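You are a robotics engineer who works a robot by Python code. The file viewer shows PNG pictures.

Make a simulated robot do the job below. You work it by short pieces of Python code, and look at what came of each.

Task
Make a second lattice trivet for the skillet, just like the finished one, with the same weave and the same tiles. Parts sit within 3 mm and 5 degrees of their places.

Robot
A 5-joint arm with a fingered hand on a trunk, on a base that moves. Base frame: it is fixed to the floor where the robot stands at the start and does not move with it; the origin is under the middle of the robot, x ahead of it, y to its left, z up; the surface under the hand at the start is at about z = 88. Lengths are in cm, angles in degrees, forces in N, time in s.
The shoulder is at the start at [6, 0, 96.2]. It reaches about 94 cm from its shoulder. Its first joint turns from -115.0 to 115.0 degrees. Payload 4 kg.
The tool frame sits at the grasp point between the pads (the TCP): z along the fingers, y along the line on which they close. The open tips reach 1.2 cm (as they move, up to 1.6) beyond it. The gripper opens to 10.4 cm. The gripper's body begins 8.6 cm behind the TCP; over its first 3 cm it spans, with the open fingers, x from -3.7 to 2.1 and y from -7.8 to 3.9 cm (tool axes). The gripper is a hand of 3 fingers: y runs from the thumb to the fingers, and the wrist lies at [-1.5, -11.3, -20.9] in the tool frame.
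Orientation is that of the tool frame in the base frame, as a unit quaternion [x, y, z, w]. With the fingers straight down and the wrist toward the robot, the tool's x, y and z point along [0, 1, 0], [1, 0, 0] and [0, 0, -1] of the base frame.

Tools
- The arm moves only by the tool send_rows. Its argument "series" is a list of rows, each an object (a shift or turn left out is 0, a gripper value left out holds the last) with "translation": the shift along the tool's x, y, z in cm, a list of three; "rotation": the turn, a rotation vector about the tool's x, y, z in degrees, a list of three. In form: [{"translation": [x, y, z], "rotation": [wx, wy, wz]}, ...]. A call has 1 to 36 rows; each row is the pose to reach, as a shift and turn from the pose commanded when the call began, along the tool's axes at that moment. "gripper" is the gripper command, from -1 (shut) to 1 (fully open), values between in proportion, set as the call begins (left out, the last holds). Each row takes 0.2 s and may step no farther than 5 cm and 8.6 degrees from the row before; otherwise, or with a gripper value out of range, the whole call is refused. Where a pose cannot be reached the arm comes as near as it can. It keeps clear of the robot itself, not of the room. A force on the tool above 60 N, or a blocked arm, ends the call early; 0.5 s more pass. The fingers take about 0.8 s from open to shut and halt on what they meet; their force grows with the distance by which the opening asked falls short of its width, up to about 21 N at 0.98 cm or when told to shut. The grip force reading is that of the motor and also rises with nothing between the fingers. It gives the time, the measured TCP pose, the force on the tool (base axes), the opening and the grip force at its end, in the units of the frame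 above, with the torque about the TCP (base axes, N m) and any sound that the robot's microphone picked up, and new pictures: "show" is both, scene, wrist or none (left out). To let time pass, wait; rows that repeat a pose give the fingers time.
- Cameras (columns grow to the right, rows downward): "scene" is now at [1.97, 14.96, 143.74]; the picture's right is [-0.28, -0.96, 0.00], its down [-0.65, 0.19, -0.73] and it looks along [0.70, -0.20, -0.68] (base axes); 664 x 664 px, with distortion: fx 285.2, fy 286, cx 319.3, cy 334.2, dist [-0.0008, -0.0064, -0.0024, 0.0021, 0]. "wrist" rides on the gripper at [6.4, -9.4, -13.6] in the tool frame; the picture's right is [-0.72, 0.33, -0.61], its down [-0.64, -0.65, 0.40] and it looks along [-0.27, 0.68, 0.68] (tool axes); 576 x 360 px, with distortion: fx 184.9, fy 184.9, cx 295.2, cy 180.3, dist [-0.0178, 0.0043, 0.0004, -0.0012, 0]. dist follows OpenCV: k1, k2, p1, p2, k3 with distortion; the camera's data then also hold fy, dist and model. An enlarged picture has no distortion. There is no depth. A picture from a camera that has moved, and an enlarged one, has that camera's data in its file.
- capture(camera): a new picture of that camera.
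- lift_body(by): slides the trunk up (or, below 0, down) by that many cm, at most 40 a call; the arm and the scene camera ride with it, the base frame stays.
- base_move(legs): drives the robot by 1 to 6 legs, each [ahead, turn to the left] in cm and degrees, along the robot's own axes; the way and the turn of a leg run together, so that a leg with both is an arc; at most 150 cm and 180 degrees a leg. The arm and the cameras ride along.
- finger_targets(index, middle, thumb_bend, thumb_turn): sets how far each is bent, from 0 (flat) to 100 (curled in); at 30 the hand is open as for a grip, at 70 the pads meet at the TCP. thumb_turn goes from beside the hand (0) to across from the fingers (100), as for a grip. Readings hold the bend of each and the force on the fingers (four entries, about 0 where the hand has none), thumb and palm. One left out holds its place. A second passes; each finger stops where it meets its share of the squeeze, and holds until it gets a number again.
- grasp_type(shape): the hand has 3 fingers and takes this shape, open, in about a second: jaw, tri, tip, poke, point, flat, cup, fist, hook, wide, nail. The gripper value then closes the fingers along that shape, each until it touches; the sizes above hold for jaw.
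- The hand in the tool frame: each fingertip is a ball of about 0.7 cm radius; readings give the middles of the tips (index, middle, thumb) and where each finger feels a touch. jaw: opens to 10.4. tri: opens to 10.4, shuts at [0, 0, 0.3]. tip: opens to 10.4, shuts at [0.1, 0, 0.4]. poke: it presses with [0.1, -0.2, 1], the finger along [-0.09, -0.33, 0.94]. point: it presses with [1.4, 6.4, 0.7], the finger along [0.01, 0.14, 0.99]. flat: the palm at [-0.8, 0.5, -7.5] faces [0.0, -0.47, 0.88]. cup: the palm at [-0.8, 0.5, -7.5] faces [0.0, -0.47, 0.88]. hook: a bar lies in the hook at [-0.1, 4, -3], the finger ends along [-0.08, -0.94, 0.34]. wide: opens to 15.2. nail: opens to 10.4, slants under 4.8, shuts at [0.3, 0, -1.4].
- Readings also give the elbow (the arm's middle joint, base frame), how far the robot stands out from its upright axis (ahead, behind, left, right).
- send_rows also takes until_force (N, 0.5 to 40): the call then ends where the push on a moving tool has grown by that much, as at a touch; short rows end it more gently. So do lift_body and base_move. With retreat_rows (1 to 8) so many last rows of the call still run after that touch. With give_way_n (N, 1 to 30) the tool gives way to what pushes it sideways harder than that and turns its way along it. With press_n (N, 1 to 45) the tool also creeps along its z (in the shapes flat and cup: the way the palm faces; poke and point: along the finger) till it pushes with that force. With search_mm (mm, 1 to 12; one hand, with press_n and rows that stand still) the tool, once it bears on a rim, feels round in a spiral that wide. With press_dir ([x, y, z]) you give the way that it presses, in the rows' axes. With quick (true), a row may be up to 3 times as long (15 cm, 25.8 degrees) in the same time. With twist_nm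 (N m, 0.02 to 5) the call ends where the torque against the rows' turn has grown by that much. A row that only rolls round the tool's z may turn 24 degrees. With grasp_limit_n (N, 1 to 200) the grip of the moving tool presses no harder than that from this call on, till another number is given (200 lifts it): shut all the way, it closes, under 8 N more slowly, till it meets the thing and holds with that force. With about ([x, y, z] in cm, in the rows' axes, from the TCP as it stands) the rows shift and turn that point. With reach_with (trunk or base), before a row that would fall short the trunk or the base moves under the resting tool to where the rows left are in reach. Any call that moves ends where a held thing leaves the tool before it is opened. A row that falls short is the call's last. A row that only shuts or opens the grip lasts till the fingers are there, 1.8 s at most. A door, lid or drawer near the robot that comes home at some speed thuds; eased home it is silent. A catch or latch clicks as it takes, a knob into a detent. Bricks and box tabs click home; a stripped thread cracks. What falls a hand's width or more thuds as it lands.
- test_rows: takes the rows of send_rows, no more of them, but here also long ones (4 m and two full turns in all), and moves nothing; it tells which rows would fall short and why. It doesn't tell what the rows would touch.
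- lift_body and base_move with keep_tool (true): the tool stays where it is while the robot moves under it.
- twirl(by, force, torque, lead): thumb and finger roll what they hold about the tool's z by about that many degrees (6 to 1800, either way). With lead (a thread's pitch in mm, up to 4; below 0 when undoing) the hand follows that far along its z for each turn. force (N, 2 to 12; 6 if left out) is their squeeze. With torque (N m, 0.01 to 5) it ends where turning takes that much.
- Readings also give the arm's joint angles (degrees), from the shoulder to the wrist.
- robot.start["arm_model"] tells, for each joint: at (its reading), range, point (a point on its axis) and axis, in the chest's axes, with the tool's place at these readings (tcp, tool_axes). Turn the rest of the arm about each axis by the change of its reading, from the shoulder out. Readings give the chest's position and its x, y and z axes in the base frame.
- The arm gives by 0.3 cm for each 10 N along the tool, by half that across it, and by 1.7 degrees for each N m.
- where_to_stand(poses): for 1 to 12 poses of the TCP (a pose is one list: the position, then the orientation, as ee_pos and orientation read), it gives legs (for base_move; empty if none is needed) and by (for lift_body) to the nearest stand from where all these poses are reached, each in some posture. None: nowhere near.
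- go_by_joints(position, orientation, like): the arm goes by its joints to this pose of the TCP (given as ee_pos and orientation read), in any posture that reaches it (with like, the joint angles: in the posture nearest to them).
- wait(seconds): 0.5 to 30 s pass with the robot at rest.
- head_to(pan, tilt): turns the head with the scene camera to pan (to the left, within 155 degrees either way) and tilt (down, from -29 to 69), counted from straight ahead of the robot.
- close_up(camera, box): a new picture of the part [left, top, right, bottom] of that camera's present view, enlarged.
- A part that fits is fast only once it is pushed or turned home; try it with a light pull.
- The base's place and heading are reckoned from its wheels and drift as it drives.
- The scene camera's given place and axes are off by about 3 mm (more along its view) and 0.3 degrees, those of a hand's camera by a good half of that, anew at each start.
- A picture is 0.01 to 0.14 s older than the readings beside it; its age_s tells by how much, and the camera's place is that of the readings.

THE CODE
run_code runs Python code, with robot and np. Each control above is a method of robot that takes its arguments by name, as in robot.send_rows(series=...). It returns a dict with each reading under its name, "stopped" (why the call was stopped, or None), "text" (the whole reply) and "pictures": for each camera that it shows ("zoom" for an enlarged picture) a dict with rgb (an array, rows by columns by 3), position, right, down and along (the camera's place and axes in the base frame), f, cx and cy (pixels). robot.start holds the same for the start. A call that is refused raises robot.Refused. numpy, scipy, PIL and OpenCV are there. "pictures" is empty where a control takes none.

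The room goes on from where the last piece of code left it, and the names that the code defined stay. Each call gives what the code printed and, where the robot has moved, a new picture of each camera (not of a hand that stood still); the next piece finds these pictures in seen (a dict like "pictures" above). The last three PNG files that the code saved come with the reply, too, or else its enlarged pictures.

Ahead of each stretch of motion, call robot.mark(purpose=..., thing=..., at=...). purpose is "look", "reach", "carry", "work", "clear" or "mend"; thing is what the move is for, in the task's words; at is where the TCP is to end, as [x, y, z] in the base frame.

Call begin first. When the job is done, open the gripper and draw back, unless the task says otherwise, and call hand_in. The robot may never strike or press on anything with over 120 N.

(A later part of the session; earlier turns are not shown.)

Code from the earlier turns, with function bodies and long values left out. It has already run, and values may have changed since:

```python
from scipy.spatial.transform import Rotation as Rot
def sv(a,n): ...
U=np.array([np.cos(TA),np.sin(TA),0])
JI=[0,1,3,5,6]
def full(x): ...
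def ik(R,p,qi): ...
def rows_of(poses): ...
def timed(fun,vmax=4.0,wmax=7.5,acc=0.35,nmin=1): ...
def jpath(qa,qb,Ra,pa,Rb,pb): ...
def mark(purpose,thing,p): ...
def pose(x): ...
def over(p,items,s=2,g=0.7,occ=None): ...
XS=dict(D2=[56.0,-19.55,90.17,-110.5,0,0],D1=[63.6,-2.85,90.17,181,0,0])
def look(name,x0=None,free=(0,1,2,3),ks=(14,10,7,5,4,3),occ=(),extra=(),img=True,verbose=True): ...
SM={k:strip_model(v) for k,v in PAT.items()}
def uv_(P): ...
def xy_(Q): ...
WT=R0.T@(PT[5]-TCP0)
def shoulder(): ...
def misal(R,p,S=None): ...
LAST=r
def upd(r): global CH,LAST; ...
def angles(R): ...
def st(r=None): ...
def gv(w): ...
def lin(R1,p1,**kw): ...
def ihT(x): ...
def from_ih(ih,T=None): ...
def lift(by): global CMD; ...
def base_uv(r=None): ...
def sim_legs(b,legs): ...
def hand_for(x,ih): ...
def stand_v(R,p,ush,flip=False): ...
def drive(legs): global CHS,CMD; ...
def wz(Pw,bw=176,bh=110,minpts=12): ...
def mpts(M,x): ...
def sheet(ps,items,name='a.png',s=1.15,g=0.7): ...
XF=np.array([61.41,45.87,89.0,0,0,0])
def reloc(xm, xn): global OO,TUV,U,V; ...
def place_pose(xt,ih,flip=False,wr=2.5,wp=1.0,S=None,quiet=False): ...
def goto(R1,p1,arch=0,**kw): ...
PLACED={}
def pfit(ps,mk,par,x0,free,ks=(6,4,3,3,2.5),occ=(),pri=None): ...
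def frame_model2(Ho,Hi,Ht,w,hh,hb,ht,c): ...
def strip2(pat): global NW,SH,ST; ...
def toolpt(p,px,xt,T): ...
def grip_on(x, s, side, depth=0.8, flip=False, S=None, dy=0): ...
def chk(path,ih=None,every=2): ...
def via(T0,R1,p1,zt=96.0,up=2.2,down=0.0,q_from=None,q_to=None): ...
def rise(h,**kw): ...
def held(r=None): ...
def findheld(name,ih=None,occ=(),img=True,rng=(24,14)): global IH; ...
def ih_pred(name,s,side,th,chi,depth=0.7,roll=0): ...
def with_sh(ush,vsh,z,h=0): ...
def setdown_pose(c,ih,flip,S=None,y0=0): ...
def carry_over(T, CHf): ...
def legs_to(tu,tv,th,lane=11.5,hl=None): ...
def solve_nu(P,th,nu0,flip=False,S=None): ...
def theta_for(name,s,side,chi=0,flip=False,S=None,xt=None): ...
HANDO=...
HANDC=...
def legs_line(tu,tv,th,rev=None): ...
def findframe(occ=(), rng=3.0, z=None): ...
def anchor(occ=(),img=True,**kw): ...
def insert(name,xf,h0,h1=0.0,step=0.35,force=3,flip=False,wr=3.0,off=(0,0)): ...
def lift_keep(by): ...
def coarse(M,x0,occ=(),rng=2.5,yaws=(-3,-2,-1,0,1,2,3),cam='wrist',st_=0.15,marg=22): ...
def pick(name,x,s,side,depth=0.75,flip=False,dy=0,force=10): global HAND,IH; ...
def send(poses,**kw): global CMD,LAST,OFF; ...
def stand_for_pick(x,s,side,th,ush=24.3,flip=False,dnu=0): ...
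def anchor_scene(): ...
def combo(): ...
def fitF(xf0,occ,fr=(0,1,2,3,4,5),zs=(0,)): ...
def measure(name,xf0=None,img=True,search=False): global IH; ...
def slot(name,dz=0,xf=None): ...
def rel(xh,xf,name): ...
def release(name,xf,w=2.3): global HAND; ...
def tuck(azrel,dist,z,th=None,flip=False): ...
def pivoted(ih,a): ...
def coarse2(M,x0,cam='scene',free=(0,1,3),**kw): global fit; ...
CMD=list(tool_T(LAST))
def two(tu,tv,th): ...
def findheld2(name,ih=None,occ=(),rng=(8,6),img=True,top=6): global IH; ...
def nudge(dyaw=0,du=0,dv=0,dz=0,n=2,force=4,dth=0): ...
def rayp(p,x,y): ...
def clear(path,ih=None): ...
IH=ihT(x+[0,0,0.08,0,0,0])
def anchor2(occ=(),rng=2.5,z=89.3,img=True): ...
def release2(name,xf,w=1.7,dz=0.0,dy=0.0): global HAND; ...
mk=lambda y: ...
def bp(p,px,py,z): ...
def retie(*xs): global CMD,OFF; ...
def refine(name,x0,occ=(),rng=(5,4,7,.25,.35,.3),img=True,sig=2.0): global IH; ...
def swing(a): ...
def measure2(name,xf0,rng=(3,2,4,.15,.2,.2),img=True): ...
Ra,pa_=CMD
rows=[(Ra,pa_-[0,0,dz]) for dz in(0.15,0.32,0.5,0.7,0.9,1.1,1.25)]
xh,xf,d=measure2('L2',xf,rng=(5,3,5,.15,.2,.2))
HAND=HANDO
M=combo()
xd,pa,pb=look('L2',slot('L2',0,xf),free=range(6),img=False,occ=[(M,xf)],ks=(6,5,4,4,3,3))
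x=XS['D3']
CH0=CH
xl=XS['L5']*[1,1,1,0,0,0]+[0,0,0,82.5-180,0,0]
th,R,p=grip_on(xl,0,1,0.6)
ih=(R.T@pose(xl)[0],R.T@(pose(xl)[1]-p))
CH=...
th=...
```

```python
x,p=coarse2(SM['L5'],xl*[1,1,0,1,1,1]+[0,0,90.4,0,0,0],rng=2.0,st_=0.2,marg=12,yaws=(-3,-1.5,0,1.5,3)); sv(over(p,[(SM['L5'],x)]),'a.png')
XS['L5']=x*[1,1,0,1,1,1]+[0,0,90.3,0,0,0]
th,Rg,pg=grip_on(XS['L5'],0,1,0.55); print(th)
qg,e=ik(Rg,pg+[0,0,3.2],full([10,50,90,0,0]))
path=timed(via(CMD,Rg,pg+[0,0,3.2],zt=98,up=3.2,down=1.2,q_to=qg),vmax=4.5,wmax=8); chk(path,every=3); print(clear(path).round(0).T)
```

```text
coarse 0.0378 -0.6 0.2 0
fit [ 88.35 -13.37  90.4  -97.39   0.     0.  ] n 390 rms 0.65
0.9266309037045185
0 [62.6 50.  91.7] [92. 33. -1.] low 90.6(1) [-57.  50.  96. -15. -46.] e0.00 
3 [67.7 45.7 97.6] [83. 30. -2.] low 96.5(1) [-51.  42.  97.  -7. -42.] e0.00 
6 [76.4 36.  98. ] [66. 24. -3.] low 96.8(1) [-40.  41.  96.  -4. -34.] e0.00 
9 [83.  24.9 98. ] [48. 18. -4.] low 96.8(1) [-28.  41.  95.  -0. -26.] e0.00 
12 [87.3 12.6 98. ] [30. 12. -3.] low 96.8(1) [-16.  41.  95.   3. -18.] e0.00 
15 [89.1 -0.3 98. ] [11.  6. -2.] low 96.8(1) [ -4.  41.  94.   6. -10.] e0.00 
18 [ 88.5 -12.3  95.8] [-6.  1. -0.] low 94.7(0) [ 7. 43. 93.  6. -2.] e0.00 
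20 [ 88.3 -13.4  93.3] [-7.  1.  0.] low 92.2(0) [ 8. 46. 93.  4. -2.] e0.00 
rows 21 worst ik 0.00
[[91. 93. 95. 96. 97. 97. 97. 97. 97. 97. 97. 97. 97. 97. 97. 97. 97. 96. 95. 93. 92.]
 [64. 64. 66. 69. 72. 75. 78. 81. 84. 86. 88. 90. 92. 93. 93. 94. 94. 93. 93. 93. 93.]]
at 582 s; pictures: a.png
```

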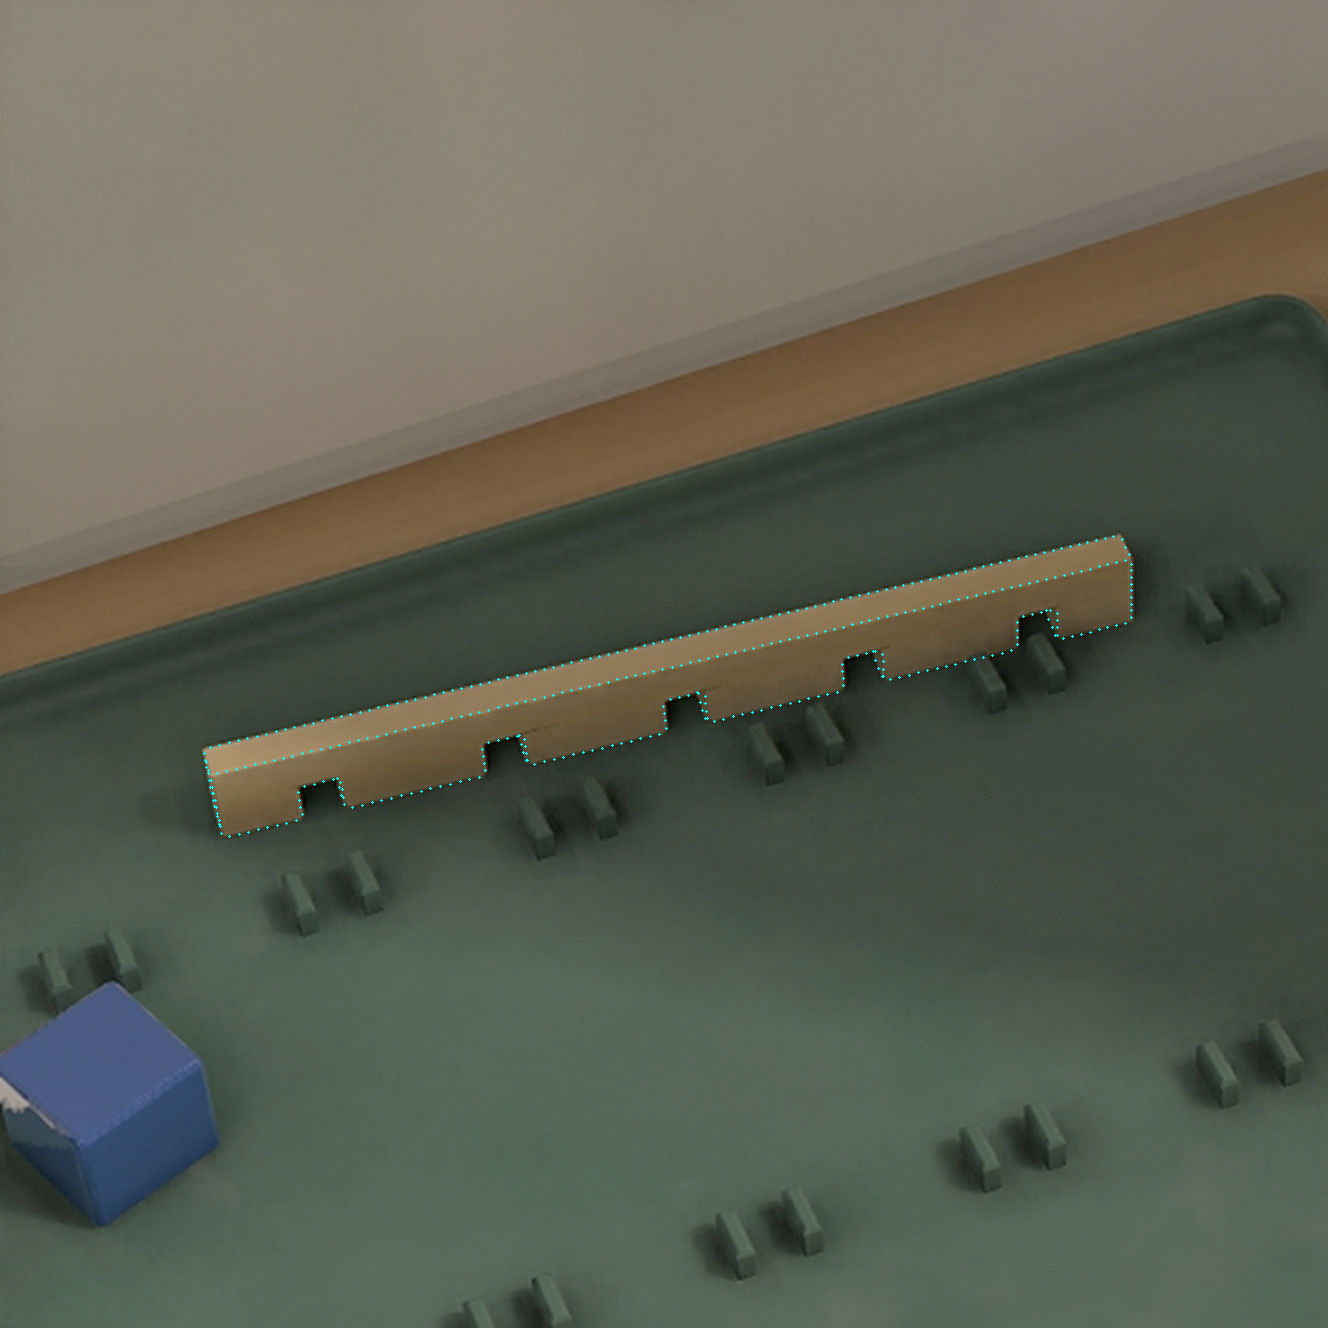

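```python
th,Rg,pg=grip_on(XS['L5'],-0.5,1,0.55)
path=timed(via(CMD,Rg,pg+[0,0,3.0],zt=98,up=3.2,down=1.2,q_to=qg),vmax=4.5,wmax=8)
r=send(path[:3]+[]) if False else None
mark('reach','light strip',pg)
r=send(path); st()
x,p=coarse(SM['L5'],XS['L5'],rng=1.2,st_=0.15,marg=10,yaws=(-2,-1,0,1,2))
x,pa,pb=look('L5',x,free=(0,1,2,3),img=False,ks=(10,8,7,5,4,3)); sheet([pa,pb],[(SM['L5'],x)])
```

```text
t 587.1 pinch [ 88.29 -12.78  92.5 ] [-7.25  0.61  0.11] cmd [ 88.41 -12.87  92.75] [-7.39  0.62  0.  ] F [-0.06 -0.44 -0.4 ] q [ 7.5 46.4 92.7  4.  -1. ] chest z 117.76
   w 1.63 gf 0.1 bend [63.0, 93.0, 63.0, 100.0] ff [0.1, 0.1, 0.1, 0.1, 0.0, 0.0] tips [[0.0, 1.5, 0.52], [-0.94, -0.42, -4.7], [-0.04, -1.55, 0.31]] touch None 
coarse 0.0407 0.45 -0.15 0
fit [ 88.7  -13.44  90.41 -97.54   0.     0.  ] n 220 rms 0.48
fit [ 88.69 -13.44  90.43 -97.58   0.     0.  ] n 226 rms 0.73
at 587 s; pictures: scene, wrist, a.png
```

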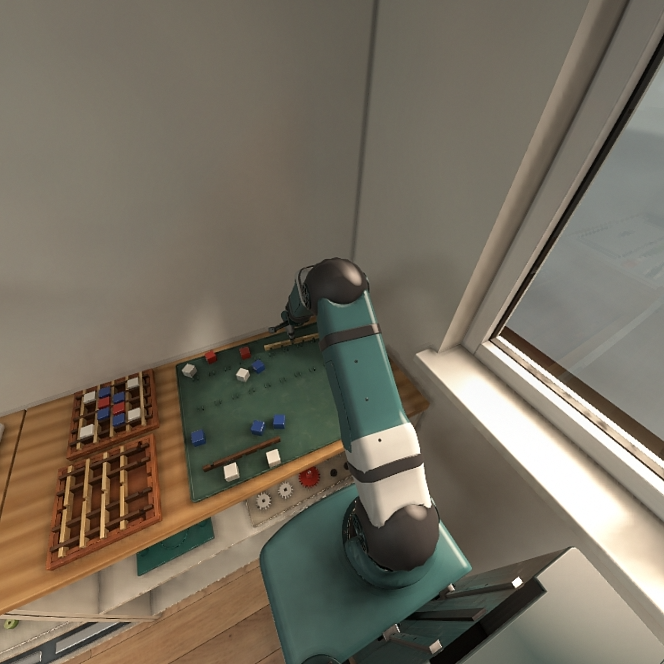

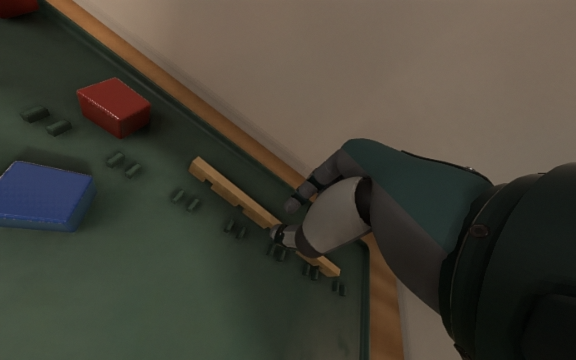

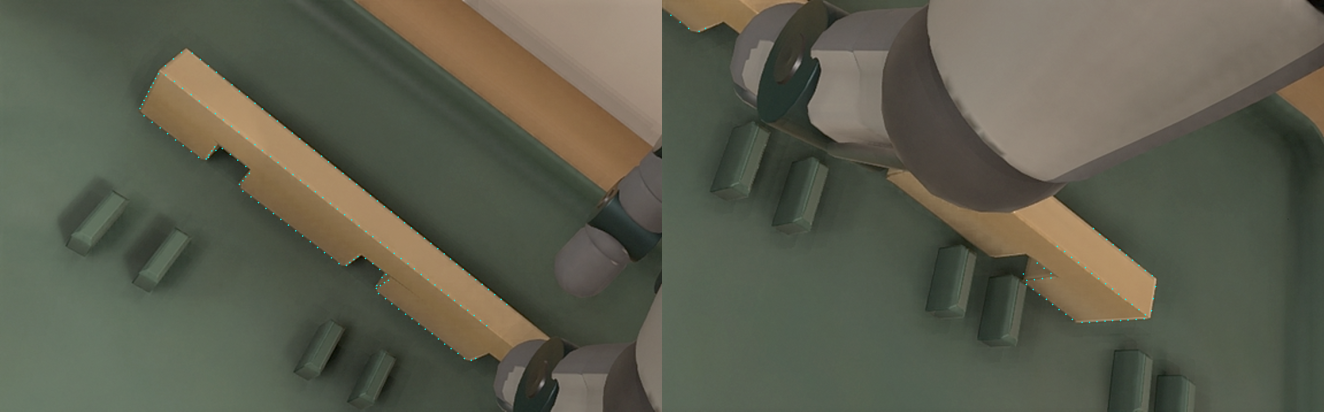

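```python
def descend(R,p,n=None):
    Ra,pa_=CMD; rv=Rot.from_matrix(Ra.T@R).as_rotvec(); d=p-pa_
    f=lambda s:(lambda k:(Ra@Rot.from_rotvec(rv*k).as_matrix(),pa_+d*[k,k,s]))(1-(1-min(1,s/0.5))**2)
    return timed(f,vmax=1.0,acc=0.7)
def pick(name,x,s,side,depth=0.75,flip=False,dy=0,force=10):
    global IH,HAND
    th,R,p=grip_on(x,s,side,depth,flip,dy=dy); print('theta %.1f'%th)
    r=send(descend(R,p),until_force=3)
    if r['stopped'] or max(r['finger forces'])>1.5: st(); return False
    IH=ihT(x)
    r=send([CMD],gripper=-1,grasp_limit_n=force); st(); HAND=HANDC
    return held()
XS['L5']=x
ok=pick('L5',x,-0.5,1,depth=0.6,force=7); print(ok)
if ok:
    xs,(Rs_,ps_)=setdown_pose([62,-11.5,90.43],IH,False,y0=-100); print(xs)
    mark('carry','light strip',ps_)
    path=timed(via(CMD,Rs_,ps_+[0,0,1.5],zt=93.5,up=2.0,down=0.6),vmax=3.5); chk(path,IH,every=3)
    r=send(path); st()
    xh=findheld2('L5',rng=(10,6)); print(xh, held())
```

```text
theta 0.5
t 590.1 pinch [ 88.59 -13.02  89.68] [-7.25  0.67  0.01] cmd [ 88.75 -12.94  89.83] [-7.58  0.49  0.  ] F [ 0.19  0.17 -0.03] q [ 7.5 50.2 91.3  1.6 -1.1] chest z 117.76
   w 0.12 gf 7.2 bend [67.0, 96.0, 68.0, 100.0] ff [6.6, 0.1, 0.1, 0.0, 6.5, 0.0] tips [[0.2, 0.67, 0.52], [-0.92, -0.42, -5.12], [-0.02, -1.08, 0.25]] touch [[0.22, 0.2, 0.5], None, [0.06, -0.52, 0.32]] 
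True
[  62.    -11.5    90.43 -100.43    0.      0.  ]
0 [ 88.8 -12.9  90.7] [-8.  0. -0.] low 89.6(0) [ 8. 50. 91.  2. -1.] e0.00 ends [[90.0, -3.3, 89.0], [87.3, -23.6, 89.0]]
3 [ 82.8 -12.8  93.5] [-8.  0. -0.] low 92.4(0) [  8.  40. 106.  -3.  -1.] e0.00 ends [[84.2, -3.2, 91.8], [81.3, -23.4, 91.7]]
6 [ 72.8 -12.2  93.5] [-9.  0.  0.] low 92.4(0) [  9.  30. 127. -13.  -1.] e0.00 ends [[74.4, -2.6, 91.7], [71.1, -22.8, 91.8]]
9 [ 63.5 -11.2  93.1] [-10.   0.   0.] low 91.9(0) [ 10.  23. 144. -24.  -1.] e0.00 ends [[65.2, -1.6, 91.3], [61.5, -21.7, 91.3]]
11 [ 62.1 -11.   91.7] [-10.   0.   0.] low 90.5(0) [ 10.  25. 146. -28.  -1.] e0.00 ends [[63.8, -1.5, 89.9], [60.2, -21.5, 89.9]]
rows 12 worst ik 0.00
t 593.0 pinch [ 61.92 -10.91  91.17] [-10.33   0.67  -0.01] cmd [ 62.09 -11.01  91.33] [-10.43   0.49   0.  ] F [0.19 0.07 0.  ] q [ 10.3  24.5 146.4 -28.   -0.9] chest z 117.76
   w 0.07 gf 6.5 bend [68.0, 100.0, 68.0, 100.0] ff [6.8, 0.0, 0.0, 0.0, 6.9, 0.0] tips [[0.2, 0.67, 0.52], [-0.9, -0.35, -5.92], [0.09, -1.09, 0.34]] touch [[0.23, 0.2, 0.41], None, [0.15, -0.6, 0.3]] 
search 0.0354 [ 2.62  0.5  -1.78 -0.09 -0.12 -0.07]
fit [ 61.8  -11.38  91.95 -97.44   1.54  -2.93] n 262 rms 0.55
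[ 61.8  -11.38  91.95 -97.44   1.54  -2.93] True
at 593 s; pictures: scene, wrist, a.png
```

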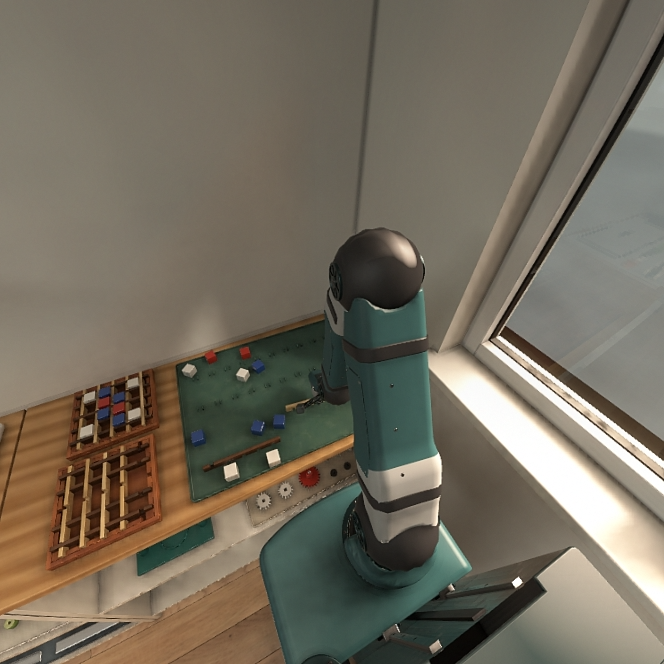

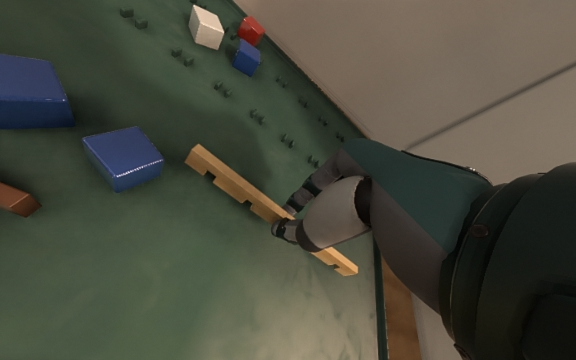

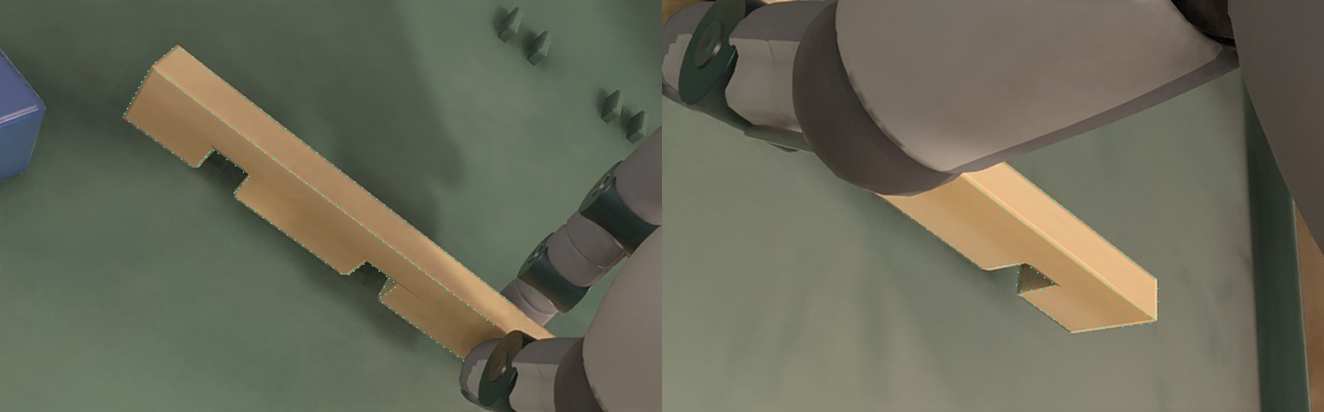

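```python
xs,(Rs_,ps_)=setdown_pose([62.4,-11.6,90.4],IH,False,y0=-98); print(xs,angles(Rs_),ik(Rs_,ps_,LAST['joint angles']))
rows=[(Rs_,ps_+[0,0,h]) for h in(1.1,0.7,0.35,0.1,-0.08,-0.22,-0.32)]
r=send(rows,until_force=2.0); st()
xh,pa,pb=look('L5',from_ih(IH),free=range(6),img=False); sheet([pa,pb],[(SM['L5'],xh)])
```

```text
[ 62.4  -11.6   90.4  -95.72   0.     0.  ] [-8.71  1.88 -3.  ] (array([ 10.37,  29.29,   0.  , 146.18,   0.  , -35.51,  -2.92]), np.float64(0.00014439401706596217))
STOPPED stopped in row 7: the force on the tool changed by as much as was asked; the commanded pos
t 595.0 pinch [ 62.58 -11.21  89.69] [-8.79  1.77 -2.95] cmd [ 62.7  -11.24  89.67] [-8.71  1.88 -3.  ] F [-1.76 -0.41  0.8 ] q [ 10.3  28.9 146.3 -35.2  -2.8] chest z 117.76
   w 0.07 gf 7.1 bend [68.0, 100.0, 68.0, 100.0] ff [7.2, 0.1, 0.1, 0.0, 7.3, 0.1] tips [[0.2, 0.67, 0.52], [-0.9, -0.35, -5.92], [0.09, -1.09, 0.34]] touch [[0.14, 0.23, 0.46], None, [0.13, -0.59, 0.32]] 
fit [ 62.4  -11.6   90.29 -95.95   0.08   0.9 ] n 262 rms 0.47
at 595 s; pictures: scene, wrist, a.png
```

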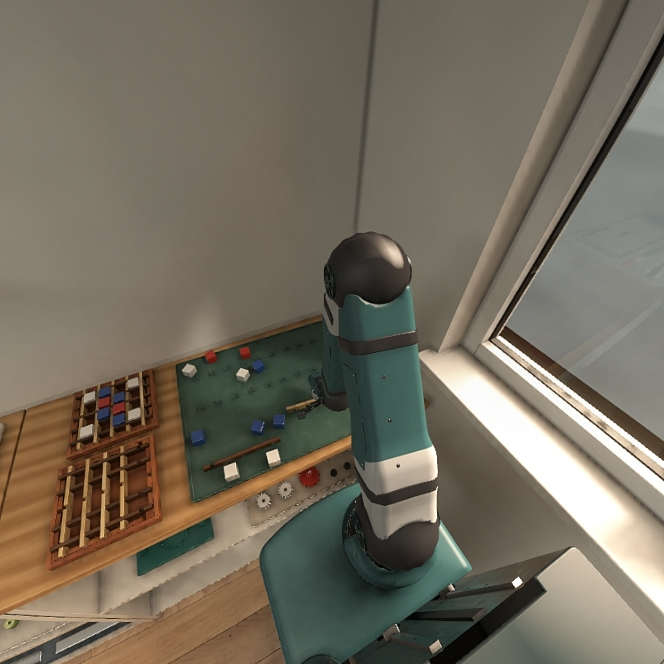

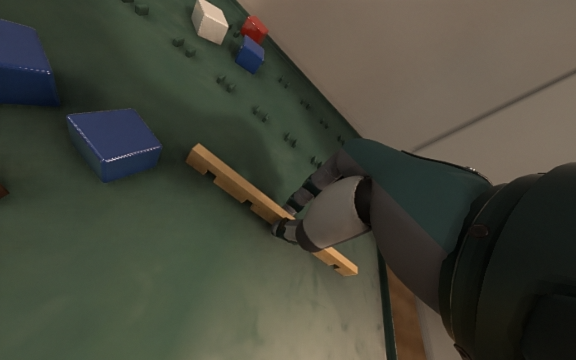

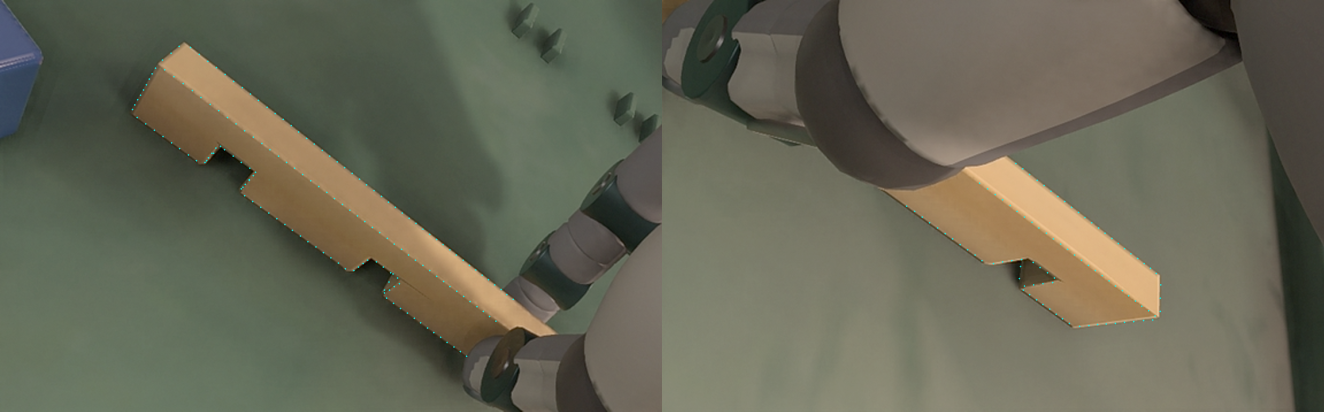

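```python
mark('clear','light strip',CMD[1]+[0,0,6])
r=send([CMD,CMD],gripper=gv(2.3)); HAND=HANDO
xs2,pa,pb=look('L5',xh,free=range(6),img=False); XS['L5']=xs2*[1,1,1,1,0,0]
b=base_uv(); Lg=[[-8.6,round(-88-b[2],2)]]; e_=sim_legs(b,Lg)[-1]; print(e_)
CHf=with_sh(e_[0]+6*np.cos(np.radians(-88)),e_[1]-6,117.7,-88); CH0=CH; CH=CHf
th,Rg,pg=grip_on(XS['D3'],-2,-1,0.6); qg,e=ik(Rg,pg+[0,0,7],full([-100,20,130,-20,20])); print(th,qg[JI],e); CH=CH0
Rt,pt=carry_over((Rg,pg+[0,0,7]),CHf)
Ta=(CMD[0],CMD[1]+[0,0,1.0]); Tb=(CMD[0],CMD[1]+[0,0,2.4]+0.25*U)
def viaj(T0,R1,p1,q1,zt,f0=0.25):
    Ra,pa_=T0; qa,_=ik(Ra,pa_,LAST['joint angles']); f=jpath(qa,q1,Ra,pa_,R1,p1)
    def g(s):
        R,p=f(s*s*(3-2*s)); z=zt+(pa_[2]-zt)*(1-np.clip(s/f0,0,1))**2+(p1[2]-zt)*np.clip((s-0.7)/0.3,0,1)**2
        return R,np.array([p[0],p[1],z])
    return g
path=[Ta,Tb]+timed(viaj(Tb,Rt,pt,qg,96.5,0.4),vmax=4.5,wmax=8.3); chk(path,every=3)
```

```text
fit [ 62.39 -11.62  90.31 -96.     0.     1.75] n 226 rms 0.47
[ 12.81   0.41 -88.  ]
-15.846132743805509 [-105.68   22.34  134.32  -16.45   25.25] 0.00040001343310241104
0 [ 62.7 -11.2  91. ] [-9.  2. -3.] low 89.8(1) [ 10.  27. 147. -34.  -3.] e0.00 
3 [63.5 -9.  94.2] [-6.  1. -3.] low 93.0(1) [  7.  20. 147. -27.  -2.] e0.00 
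6 [63.9  3.6 96.1] [ 8. -1. -3.] low 94.9(1) [-11.  17. 145. -22.   2.] e0.00 
9 [60.2 16.3 96.5] [23. -4. -3.] low 95.3(1) [-29.  18. 143. -21.   7.] e0.00 
12 [52.7 27.3 96.5] [37. -7. -2.] low 95.3(1) [-47.  19. 141. -20.  11.] e0.00 
15 [42.1 35.4 96.5] [ 51. -10.  -2.] low 95.3(1) [-64.  20. 139. -19.  15.] e0.00 
18 [29.6 39.9 96.5] [ 65. -12.  -1.] low 95.4(1) [-81.  21. 137. -18.  19.] e0.00 
21 [16.3 40.6 96.6] [ 78. -15.  -0.] low 95.5(0) [-97.  22. 135. -17.  23.] e0.00 
24 [ 9.5 39.5 96.9] [ 85. -16.  -0.] low 95.8(0) [-106.   22.  134.  -16.   25.] e0.00 
rows 25 worst ik 0.01
at 596 s; pictures: scene, wrist, 1192_zoom.png, 1193_zoom.png
```

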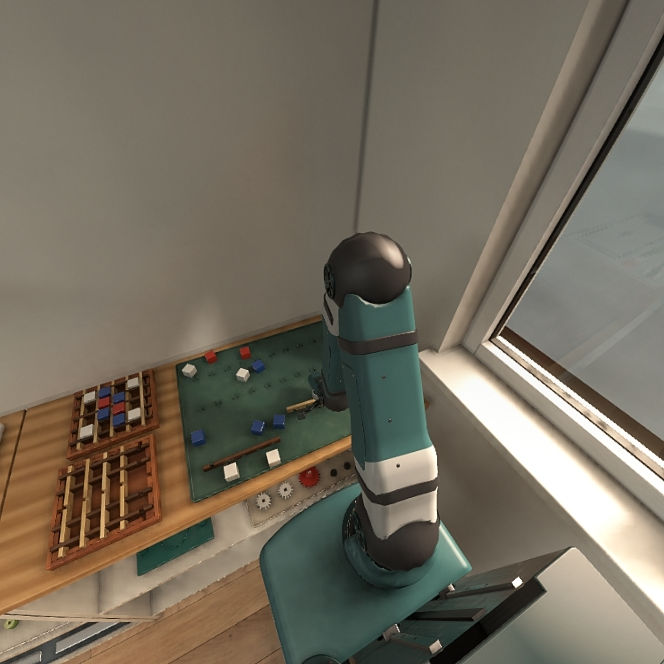

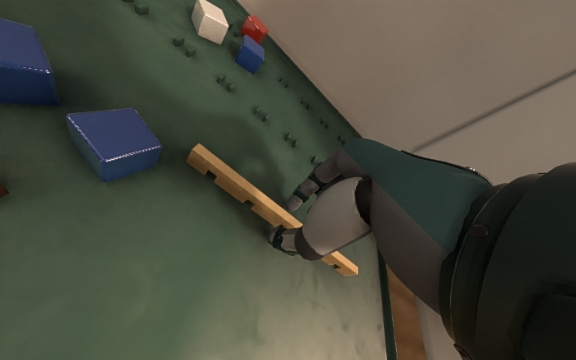

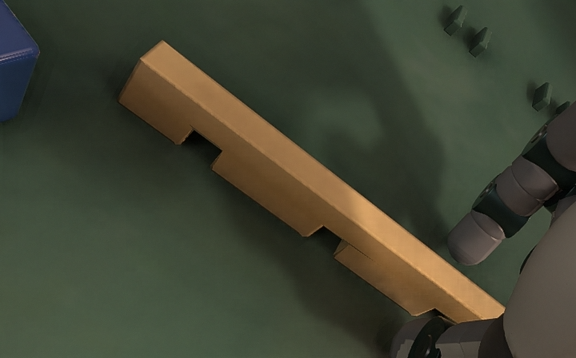

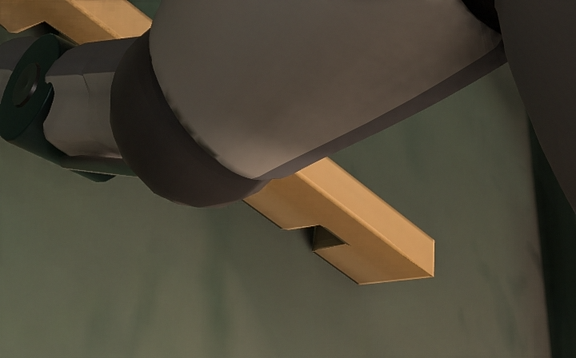

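```python
print(robot.test_rows(series=rows_of(path))['text'][:600])
```

```text
would fall short: row 24, 25 (row 24: the arm would meet the robot's body; short by 1.3 cm and 1.0 degrees; the last pose is in reach with the trunk moved by -15.0 cm; with reach_with the robot looks for a place from which the rows are in reach)
fingertips at the last pose, as now bent (base frame): [[21.6, 38.3, 96.5], [22.7, 35.1, 101.3], [20.0, 34.7, 96.6]]
at 596 s; pictures: scene, wrist
```

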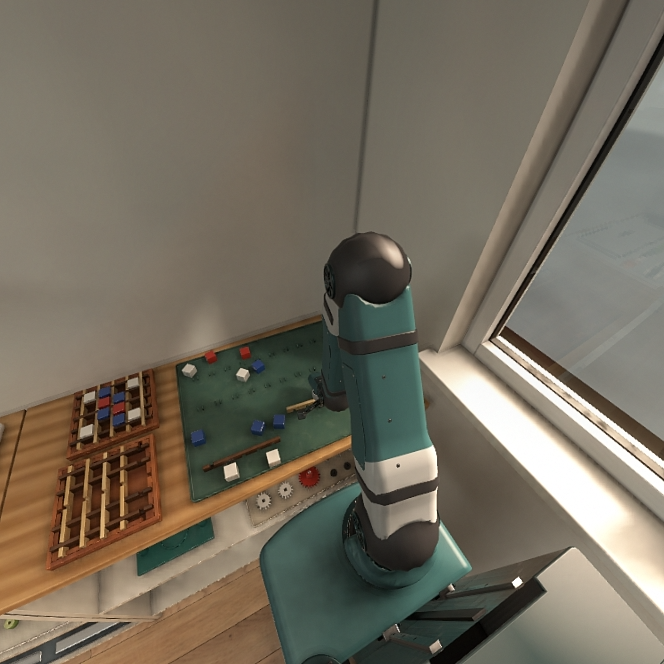

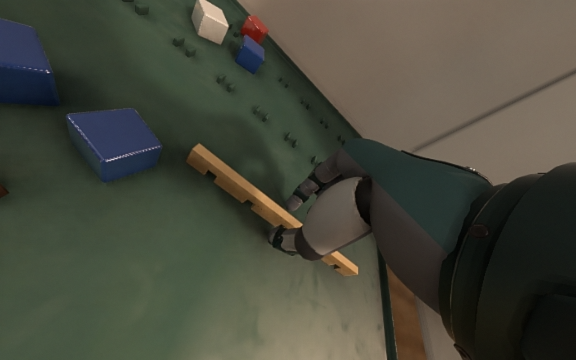

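```python
b=base_uv(); e_=sim_legs(b,[[-5.8,0]])[-1]
CHf=with_sh(e_[0]+6,e_[1]-0.07,117.7,e_[2]); CH0=CH; CH=CHf
th,Rg,pg=grip_on(XS['D3'],-2,-1,0.6); qg,e=ik(Rg,pg+[0,0,5.5],full([-20,20,130,-20,20])); print(th,qg[JI],e); CH=CH0
Rt,pt=carry_over((Rg,pg+[0,0,5.5]),CHf)
path=[Ta,Tb]+timed(viaj(Tb,Rt,pt,qg,95.5,0.4),vmax=4.5,wmax=8.3); chk(path,every=3)
mark('reach','dark strip',pg)
r=send(path,gripper=gv(1.9))
if not r['stopped']: drive([[-5.8,0]])
retie(); st()
x,p=coarse(SM['D3'],XS['D3']+[0,0,0.1,0,0,0],rng=1.6,st_=0.15,marg=10,yaws=(-2,-1,0,1,2))
x,pa,pb=look('D3',x,free=(0,1,2,3),img=False,ks=(10,8,7,5,4,3)); sheet([pa,pb],[(SM['D3'],x)])
```

```text
-17.173048942152672 [-19.83  20.48 144.42 -25.17  27.18] 0.000347756406261674
0 [ 62.7 -11.2  91. ] [-9.  2. -3.] low 89.8(1) [ 10.  27. 147. -34.  -3.] e0.00 
3 [63.3 -9.7 94.4] [-8.  1. -3.] low 93.2(1) [  8.  20. 147. -27.  -1.] e0.00 
6 [64.3  1.5 95.5] [-5. -9. -2.] low 94.3(1) [ -7.  19. 146. -25.  14.] e0.00 
9 [62.8 10.7 95.5] [ -2. -17.  -0.] low 94.3(0) [-19.  20. 145. -25.  26.] e0.00 
10 [62.7 11.3 95.4] [ -2. -17.  -0.] low 94.3(0) [-20.  20. 144. -25.  27.] e0.00 
rows 11 worst ik 0.01
drive None 600.4 [9.12, -6.83, -20.1] [12.26 -5.04 -0.67] 
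t 600.4 pinch [56.68 11.54 94.99] [ -2.27 -17.39   0.02] cmd [56.54 11.48 94.97] [ -2.26 -17.3   -0.1 ] F [-0.32 -0.01 -0.2 ] q [-19.9  20.2 144.5 -25.1  27.3] chest z 117.47
   w 2.09 gf 0.1 bend [63.0, 93.0, 62.0, 100.0] ff [0.0, 0.0, 0.1, 0.0, 0.0, 0.1] tips [[-0.13, 1.53, 0.39], [-0.81, -0.38, -4.74], [-0.01, -1.67, 0.3]] touch None 
coarse 0.0363 -0.55 0.05 0
fit [56.39 13.53 90.12 87.83  0.    0.  ] n 275 rms 0.57
fit [56.37 13.51 90.15 87.81  0.    0.  ] n 307 rms 0.53
at 600 s; pictures: scene, wrist, a.png
```

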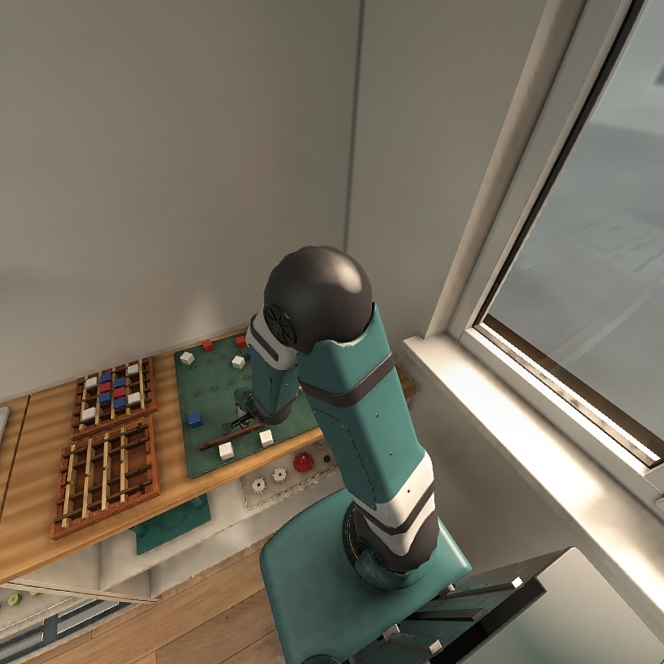

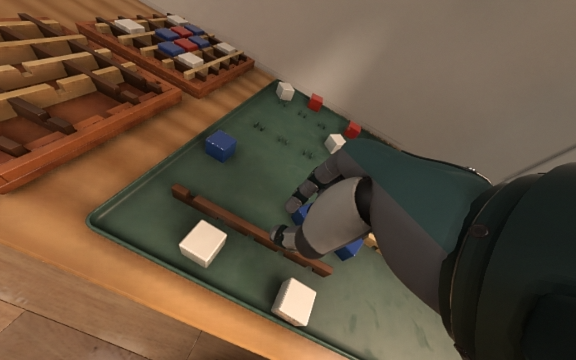

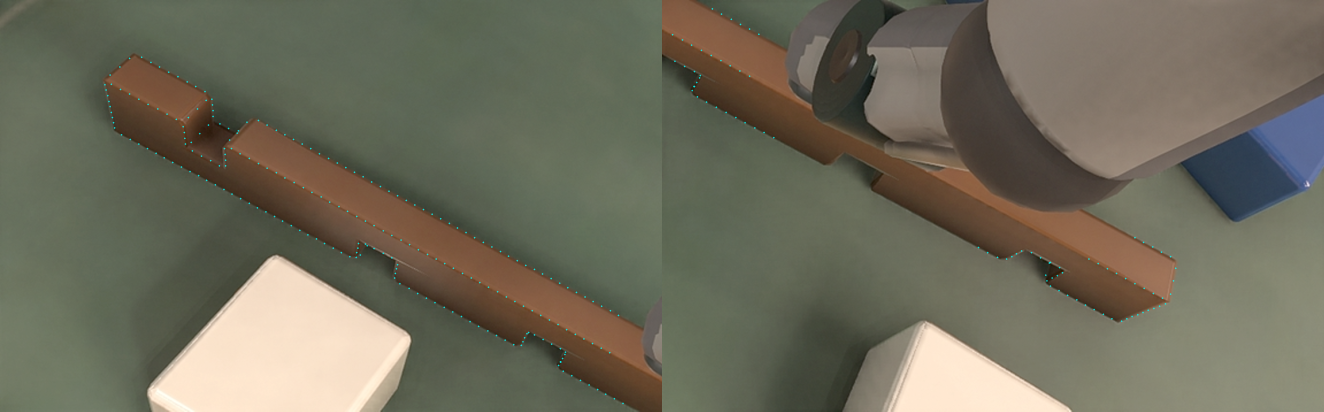

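```python
_ih=IH; x6=refine('D3',x,rng=(2,2,8,.2,.3,.3)); IH=_ih
```

```text
refine 0.2211 -> 0.2266 [-0.12  0.41  0.18  0.08 -0.    0.04]
fit [56.39 13.56 90.12 87.57  0.54  0.13] n 308 rms 0.48
at 600 s; pictures: a.png
```

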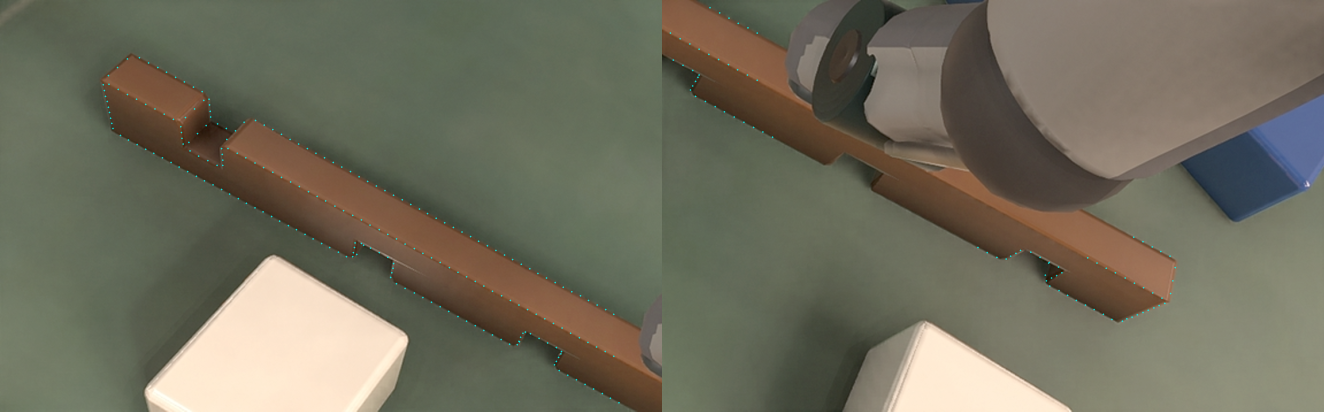

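```python
XS['D3']=x
ok=pick('D3',x,-1.8,-1,depth=0.62,force=7); print(ok)
if ok:
    mark('carry','dark strip',xy_(slot('D3')[:3]+[0,1.8,0]))
    r=rise(3.2); st()
    xh=findheld2('D3',rng=(10,6)); print(xh, held())
    Rh,ph=hand_for(slot('D3'),IH); vs=stand_v(Rh,ph,13.5); print(angles(Rh),vs)
    CHf=with_sh(13.5,vs,117.5,-76); CH0=CH; CH=CHf; q,e=ik(Rh,ph+[0,0,8],full([-98,60,70,95,-155])); print(q[JI].round(1),e); CH=CH0
    Rt,pt=carry_over((Rh,ph+[0,0,8.0]),CHf)
    path=timed(via(CMD,Rt,pt,zt=103,up=2.0,down=0,q_to=q),vmax=4.5,wmax=8.3); chk(path,IH,every=3); print(clear(path,IH).round(0).T)
    print(robot.test_rows(series=rows_of(path[:36]))['text'][:300])
```

```text
theta -17.5
t 604.5 pinch [56.57 11.75 89.51] [ -1.95 -17.46   0.06] cmd [56.3  11.72 89.53] [ -2.19 -17.54   0.  ] F [-0.    0.01  0.14] q [-20.3  32.  142.7 -35.1  27.6] chest z 117.44
   w 0.8 gf 7.1 bend [69.0, 94.0, 67.0, 100.0] ff [4.2, 0.0, 0.1, 0.0, 4.1, 0.0] tips [[0.23, 0.94, 0.4], [-0.82, -0.42, -4.93], [0.0, -1.02, 0.18]] touch [[0.03, 0.45, 0.32], None, [0.09, -0.41, 0.27]] 
True
t 605.7 pinch [56.46 11.64 92.88] [ -2.03 -17.48  -0.08] cmd [56.3  11.72 92.73] [ -2.19 -17.54   0.  ] F [-0.66 -0.23 -0.4 ] q [-20.1  24.8 144.3 -29.5  27.4] chest z 117.44
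   w 0.66 gf 6.7 bend [68.0, 100.0, 68.0, 100.0] ff [5.0, 0.1, 0.0, 0.1, 5.0, 0.0] tips [[0.23, 0.94, 0.4], [-0.75, -0.29, -5.77], [0.03, -0.92, 0.23]] touch [[0.11, 0.38, 0.33], None, [0.1, -0.39, 0.3]] 
search 0.031 [ 4.21  1.65  2.29 -0.01  0.05  0.15]
fit [56.28 13.51 93.4  92.18  1.77  1.14] n 287 rms 0.62
[56.28 13.51 93.4  92.18  1.77  1.14] True
[175.63 -19.39  -1.  ] 34.52966980733983
[ -95.    58.6   60.6  102.8 -150.3] 0.0019689142440694977
0 [56.3 11.6 93.8] [ -2. -17.  -0.] low 92.7(0) [-20.  23. 145. -28.  28.] e0.00 ends [[56.6, 3.3, 92.5], [55.9, 23.6, 91.8]]
3 [ 55.7  14.2 101. ] [ 10. -10.   3.] low 99.8(0) [-24.   9. 140.  -5.  18.] e0.00 ends [[57.8, 6.0, 100.7], [52.7, 25.5, 97.5]]
6 [ 54.3  18.2 102.9] [30. -0.  9.] low 101.4(0) [-31.  10. 131.  12.   1.] e0.00 ends [[59.2, 11.4, 103.9], [47.3, 26.8, 97.6]]
9 [ 52.5  22.  103. ] [51.  6. 17.] low 101.3(0) [-38.  14. 123.  23. -16.] e0.00 ends [[59.6, 17.8, 104.8], [42.8, 26.3, 97.0]]
12 [ 50.3  25.7 103. ] [73.  7. 26.] low 101.0(0) [-45.  19. 115.  34. -32.] e0.00 ends [[58.5, 24.8, 104.8], [39.6, 25.0, 97.2]]
15 [ 47.8  29.3 103. ] [97.  5. 34.] low 100.8(0) [-52.  24. 107.  44. -49.] e0.00 ends [[55.7, 31.9, 104.2], [38.0, 23.7, 98.2]]
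18 [ 44.7  32.8 103. ] [125.  -3.  38.] low 100.7(0) [-59.  29.  99.  54. -65.] e0.00 ends [[51.0, 38.5, 103.2], [37.8, 23.4, 99.7]]
21 [ 41.1  36.3 103. ] [154. -13.  38.] low 100.7(0) [-66.  34.  92.  64. -81.] e0.00 ends [[44.6, 43.9, 102.1], [38.2, 24.6, 101.2]]
24 [ 36.7  39.5 103. ] [-178.  -21.   33.] low 100.9(0) [-73.  39.  84.  74. -98.] e0.00 ends [[36.9, 47.8, 101.1], [38.5, 27.5, 102.4]]
27 [ 31.5  42.2 103. ] [-154.  -25.   24.] low 101.1(0) [ -80.   44.   77.   85. -114.] e0.00 ends [[28.2, 49.6, 100.5], [37.7, 31.7, 103.0]]
30 [ 25.5  44.1 102.5] [-132.  -25.   13.] low 101.0(0) [ -87.   50.   69.   94. -131.] e0.00 ends [[19.4, 49.4, 100.0], [35.1, 36.6, 102.4]]
33 [ 19.1  44.8 100.7] [-113.  -21.    1.] low 99.6(0) [ -94.   56.   62.  103. -147.] e0.00 ends [[11.3, 47.5, 98.9], [30.6, 41.0, 99.5]]
35 [17.8 44.8 98.8] [-109.  -19.   -1.] low 97.7(1) [ -95.   59.   61.  103. -150.] e0.00 ends [[9.8, 46.9, 97.2], [29.5, 41.7, 97.2]]
rows 36 worst ik 0.00
[[ 92.  94.  97.  98.  98.  98.  98.  97.  97.  97.  97.  97.  97.  97.  98.  98.  99.  99. 100. 100. 101. 101. 101. 101. 101. 101. 101. 100. 100. 100. 100.
  100. 100.  99.  98.  97.]
 [ 61.  61.  61.  61.  61.  61.  61.  61.  60.  60.  59.  59.  59.  58.  57.  56.  54.  53.  51.  49.  47.  46.  44.  42.  41.  39.  38.  38.  37.  36.  35.
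   34.  32.  31.  30.  29.]]
would fall short: row 25, 26, 27, 28, 29, 30, 31, 32, 33, 34, 35, 36 (row 25: the arm can't take that pose from this posture; short by 2.0 cm and 344.0 degrees; another posture of the arm reaches the last pose; with reach_with the robot looks for a place from which the rows are in reach)
fingertips
at 606 s; pictures: scene, wrist, a.png
```

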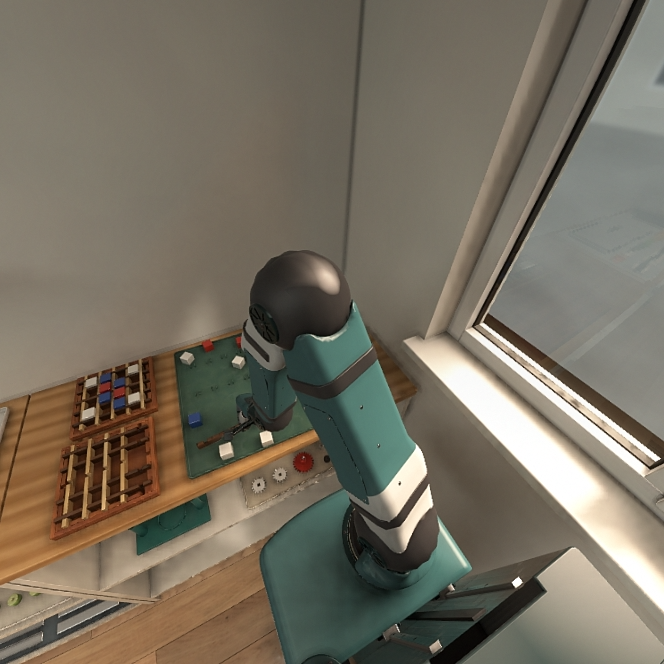

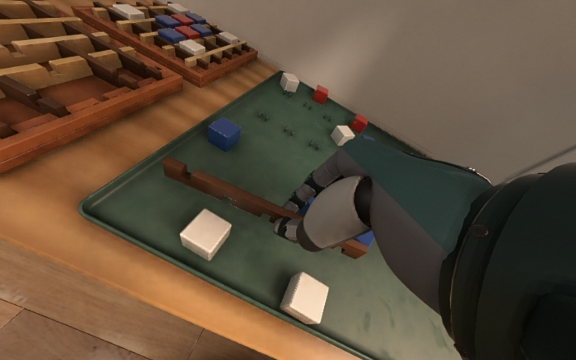

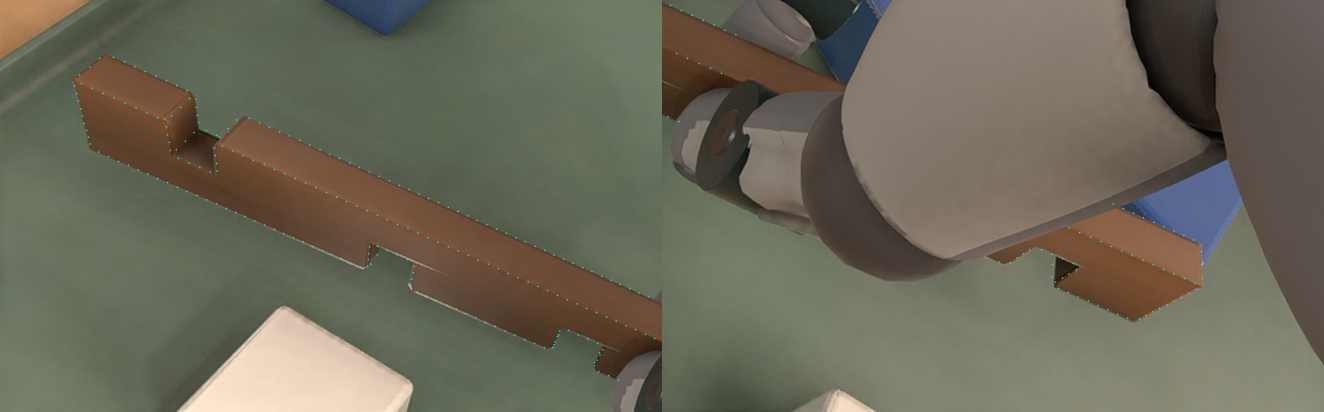

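```python
def rows_of(poses):
    Rb,pb=CMD; out=[]; prev=np.zeros(3)
    for R,p in poses:
        rv=np.degrees(Rot.from_matrix(Rb.T@R).as_rotvec()); a=np.linalg.norm(rv)
        if a>1e-6:
            alt=rv*(1-360/a)
            if np.linalg.norm(alt-prev)<np.linalg.norm(rv-prev): rv=alt
        prev=rv; out.append(dict(translation=(Rb.T@(p-pb)).round(4).tolist(),rotation=rv.round(4).tolist()))
    return out
print(robot.test_rows(series=rows_of(path))['text'][:300])
print(robot.test_rows(series=rows_of(path[::2]+[carry_over((Rh,ph),CHf)]))['text'][:300])
```

```text
every row is in reach
fingertips at the last pose, as now bent (base frame): [[30.6, 37.7, 98.6], [29.0, 40.6, 104.1], [31.5, 39.3, 98.7]]
every row is in reach
fingertips at the last pose, as now bent (base frame): [[30.6, 37.7, 90.6], [29.0, 40.6, 96.1], [31.5, 39.3, 90.7]]
at 606 s; pictures: scene, wrist
```

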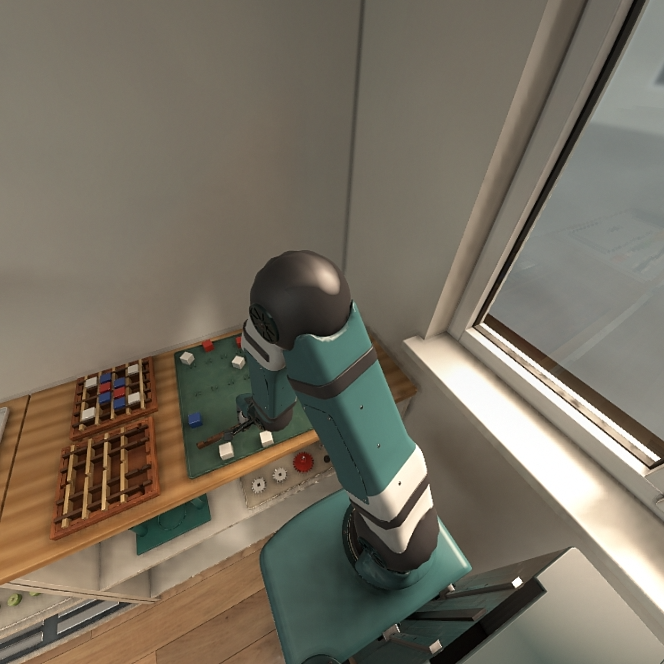

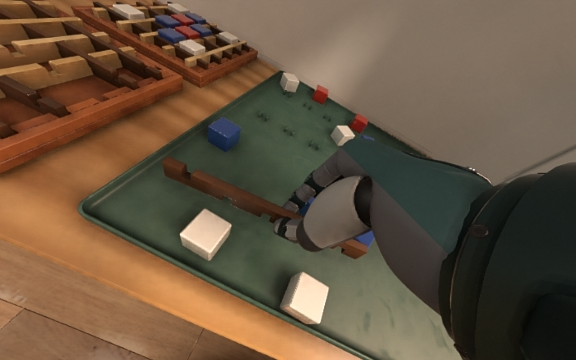

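```python
try: r=send(path)
except robot.Refused as e: print('refused',e)
st(); print(held())
xh=findheld2('D3',rng=(10,6)); print(xh)
Rh,ph=hand_for(slot('D3'),IH); vs=stand_v(Rh,ph,13.5); print(angles(Rh),vs,base_uv())
```

```text
t 613.2 pinch [18.05 44.9  98.48] [-109.16  -19.42   -1.14] cmd [17.91 44.77 98.49] [-109.04  -19.4    -1.  ] F [-0.09 -0.03  0.2 ] q [ -94.8   58.9   60.1  103.1 -150.4] chest z 117.44
   w 0.71 gf 6.8 bend [69.0, 100.0, 68.0, 100.0] ff [5.3, 0.1, 0.0, 0.0, 5.2, 0.0] tips [[0.3, 0.93, 0.33], [-0.82, -0.26, -5.88], [0.12, -0.99, 0.28]] touch [[0.22, 0.38, 0.3], None, [0.08, -0.42, 0.22]] 
True
search 0.0293 [-2.4   2.26  0.15  0.11 -0.03 -0.02]
fit [ 19.67  44.22  99.16 -16.88   1.73   1.72] n 292 rms 1.12
[ 19.67  44.22  99.16 -16.88   1.73   1.72]
[177.81 -21.19  -2.65] 31.589087684527666 [12.48 -4.83 -0.67]
at 613 s; pictures: scene, wrist, a.png
```

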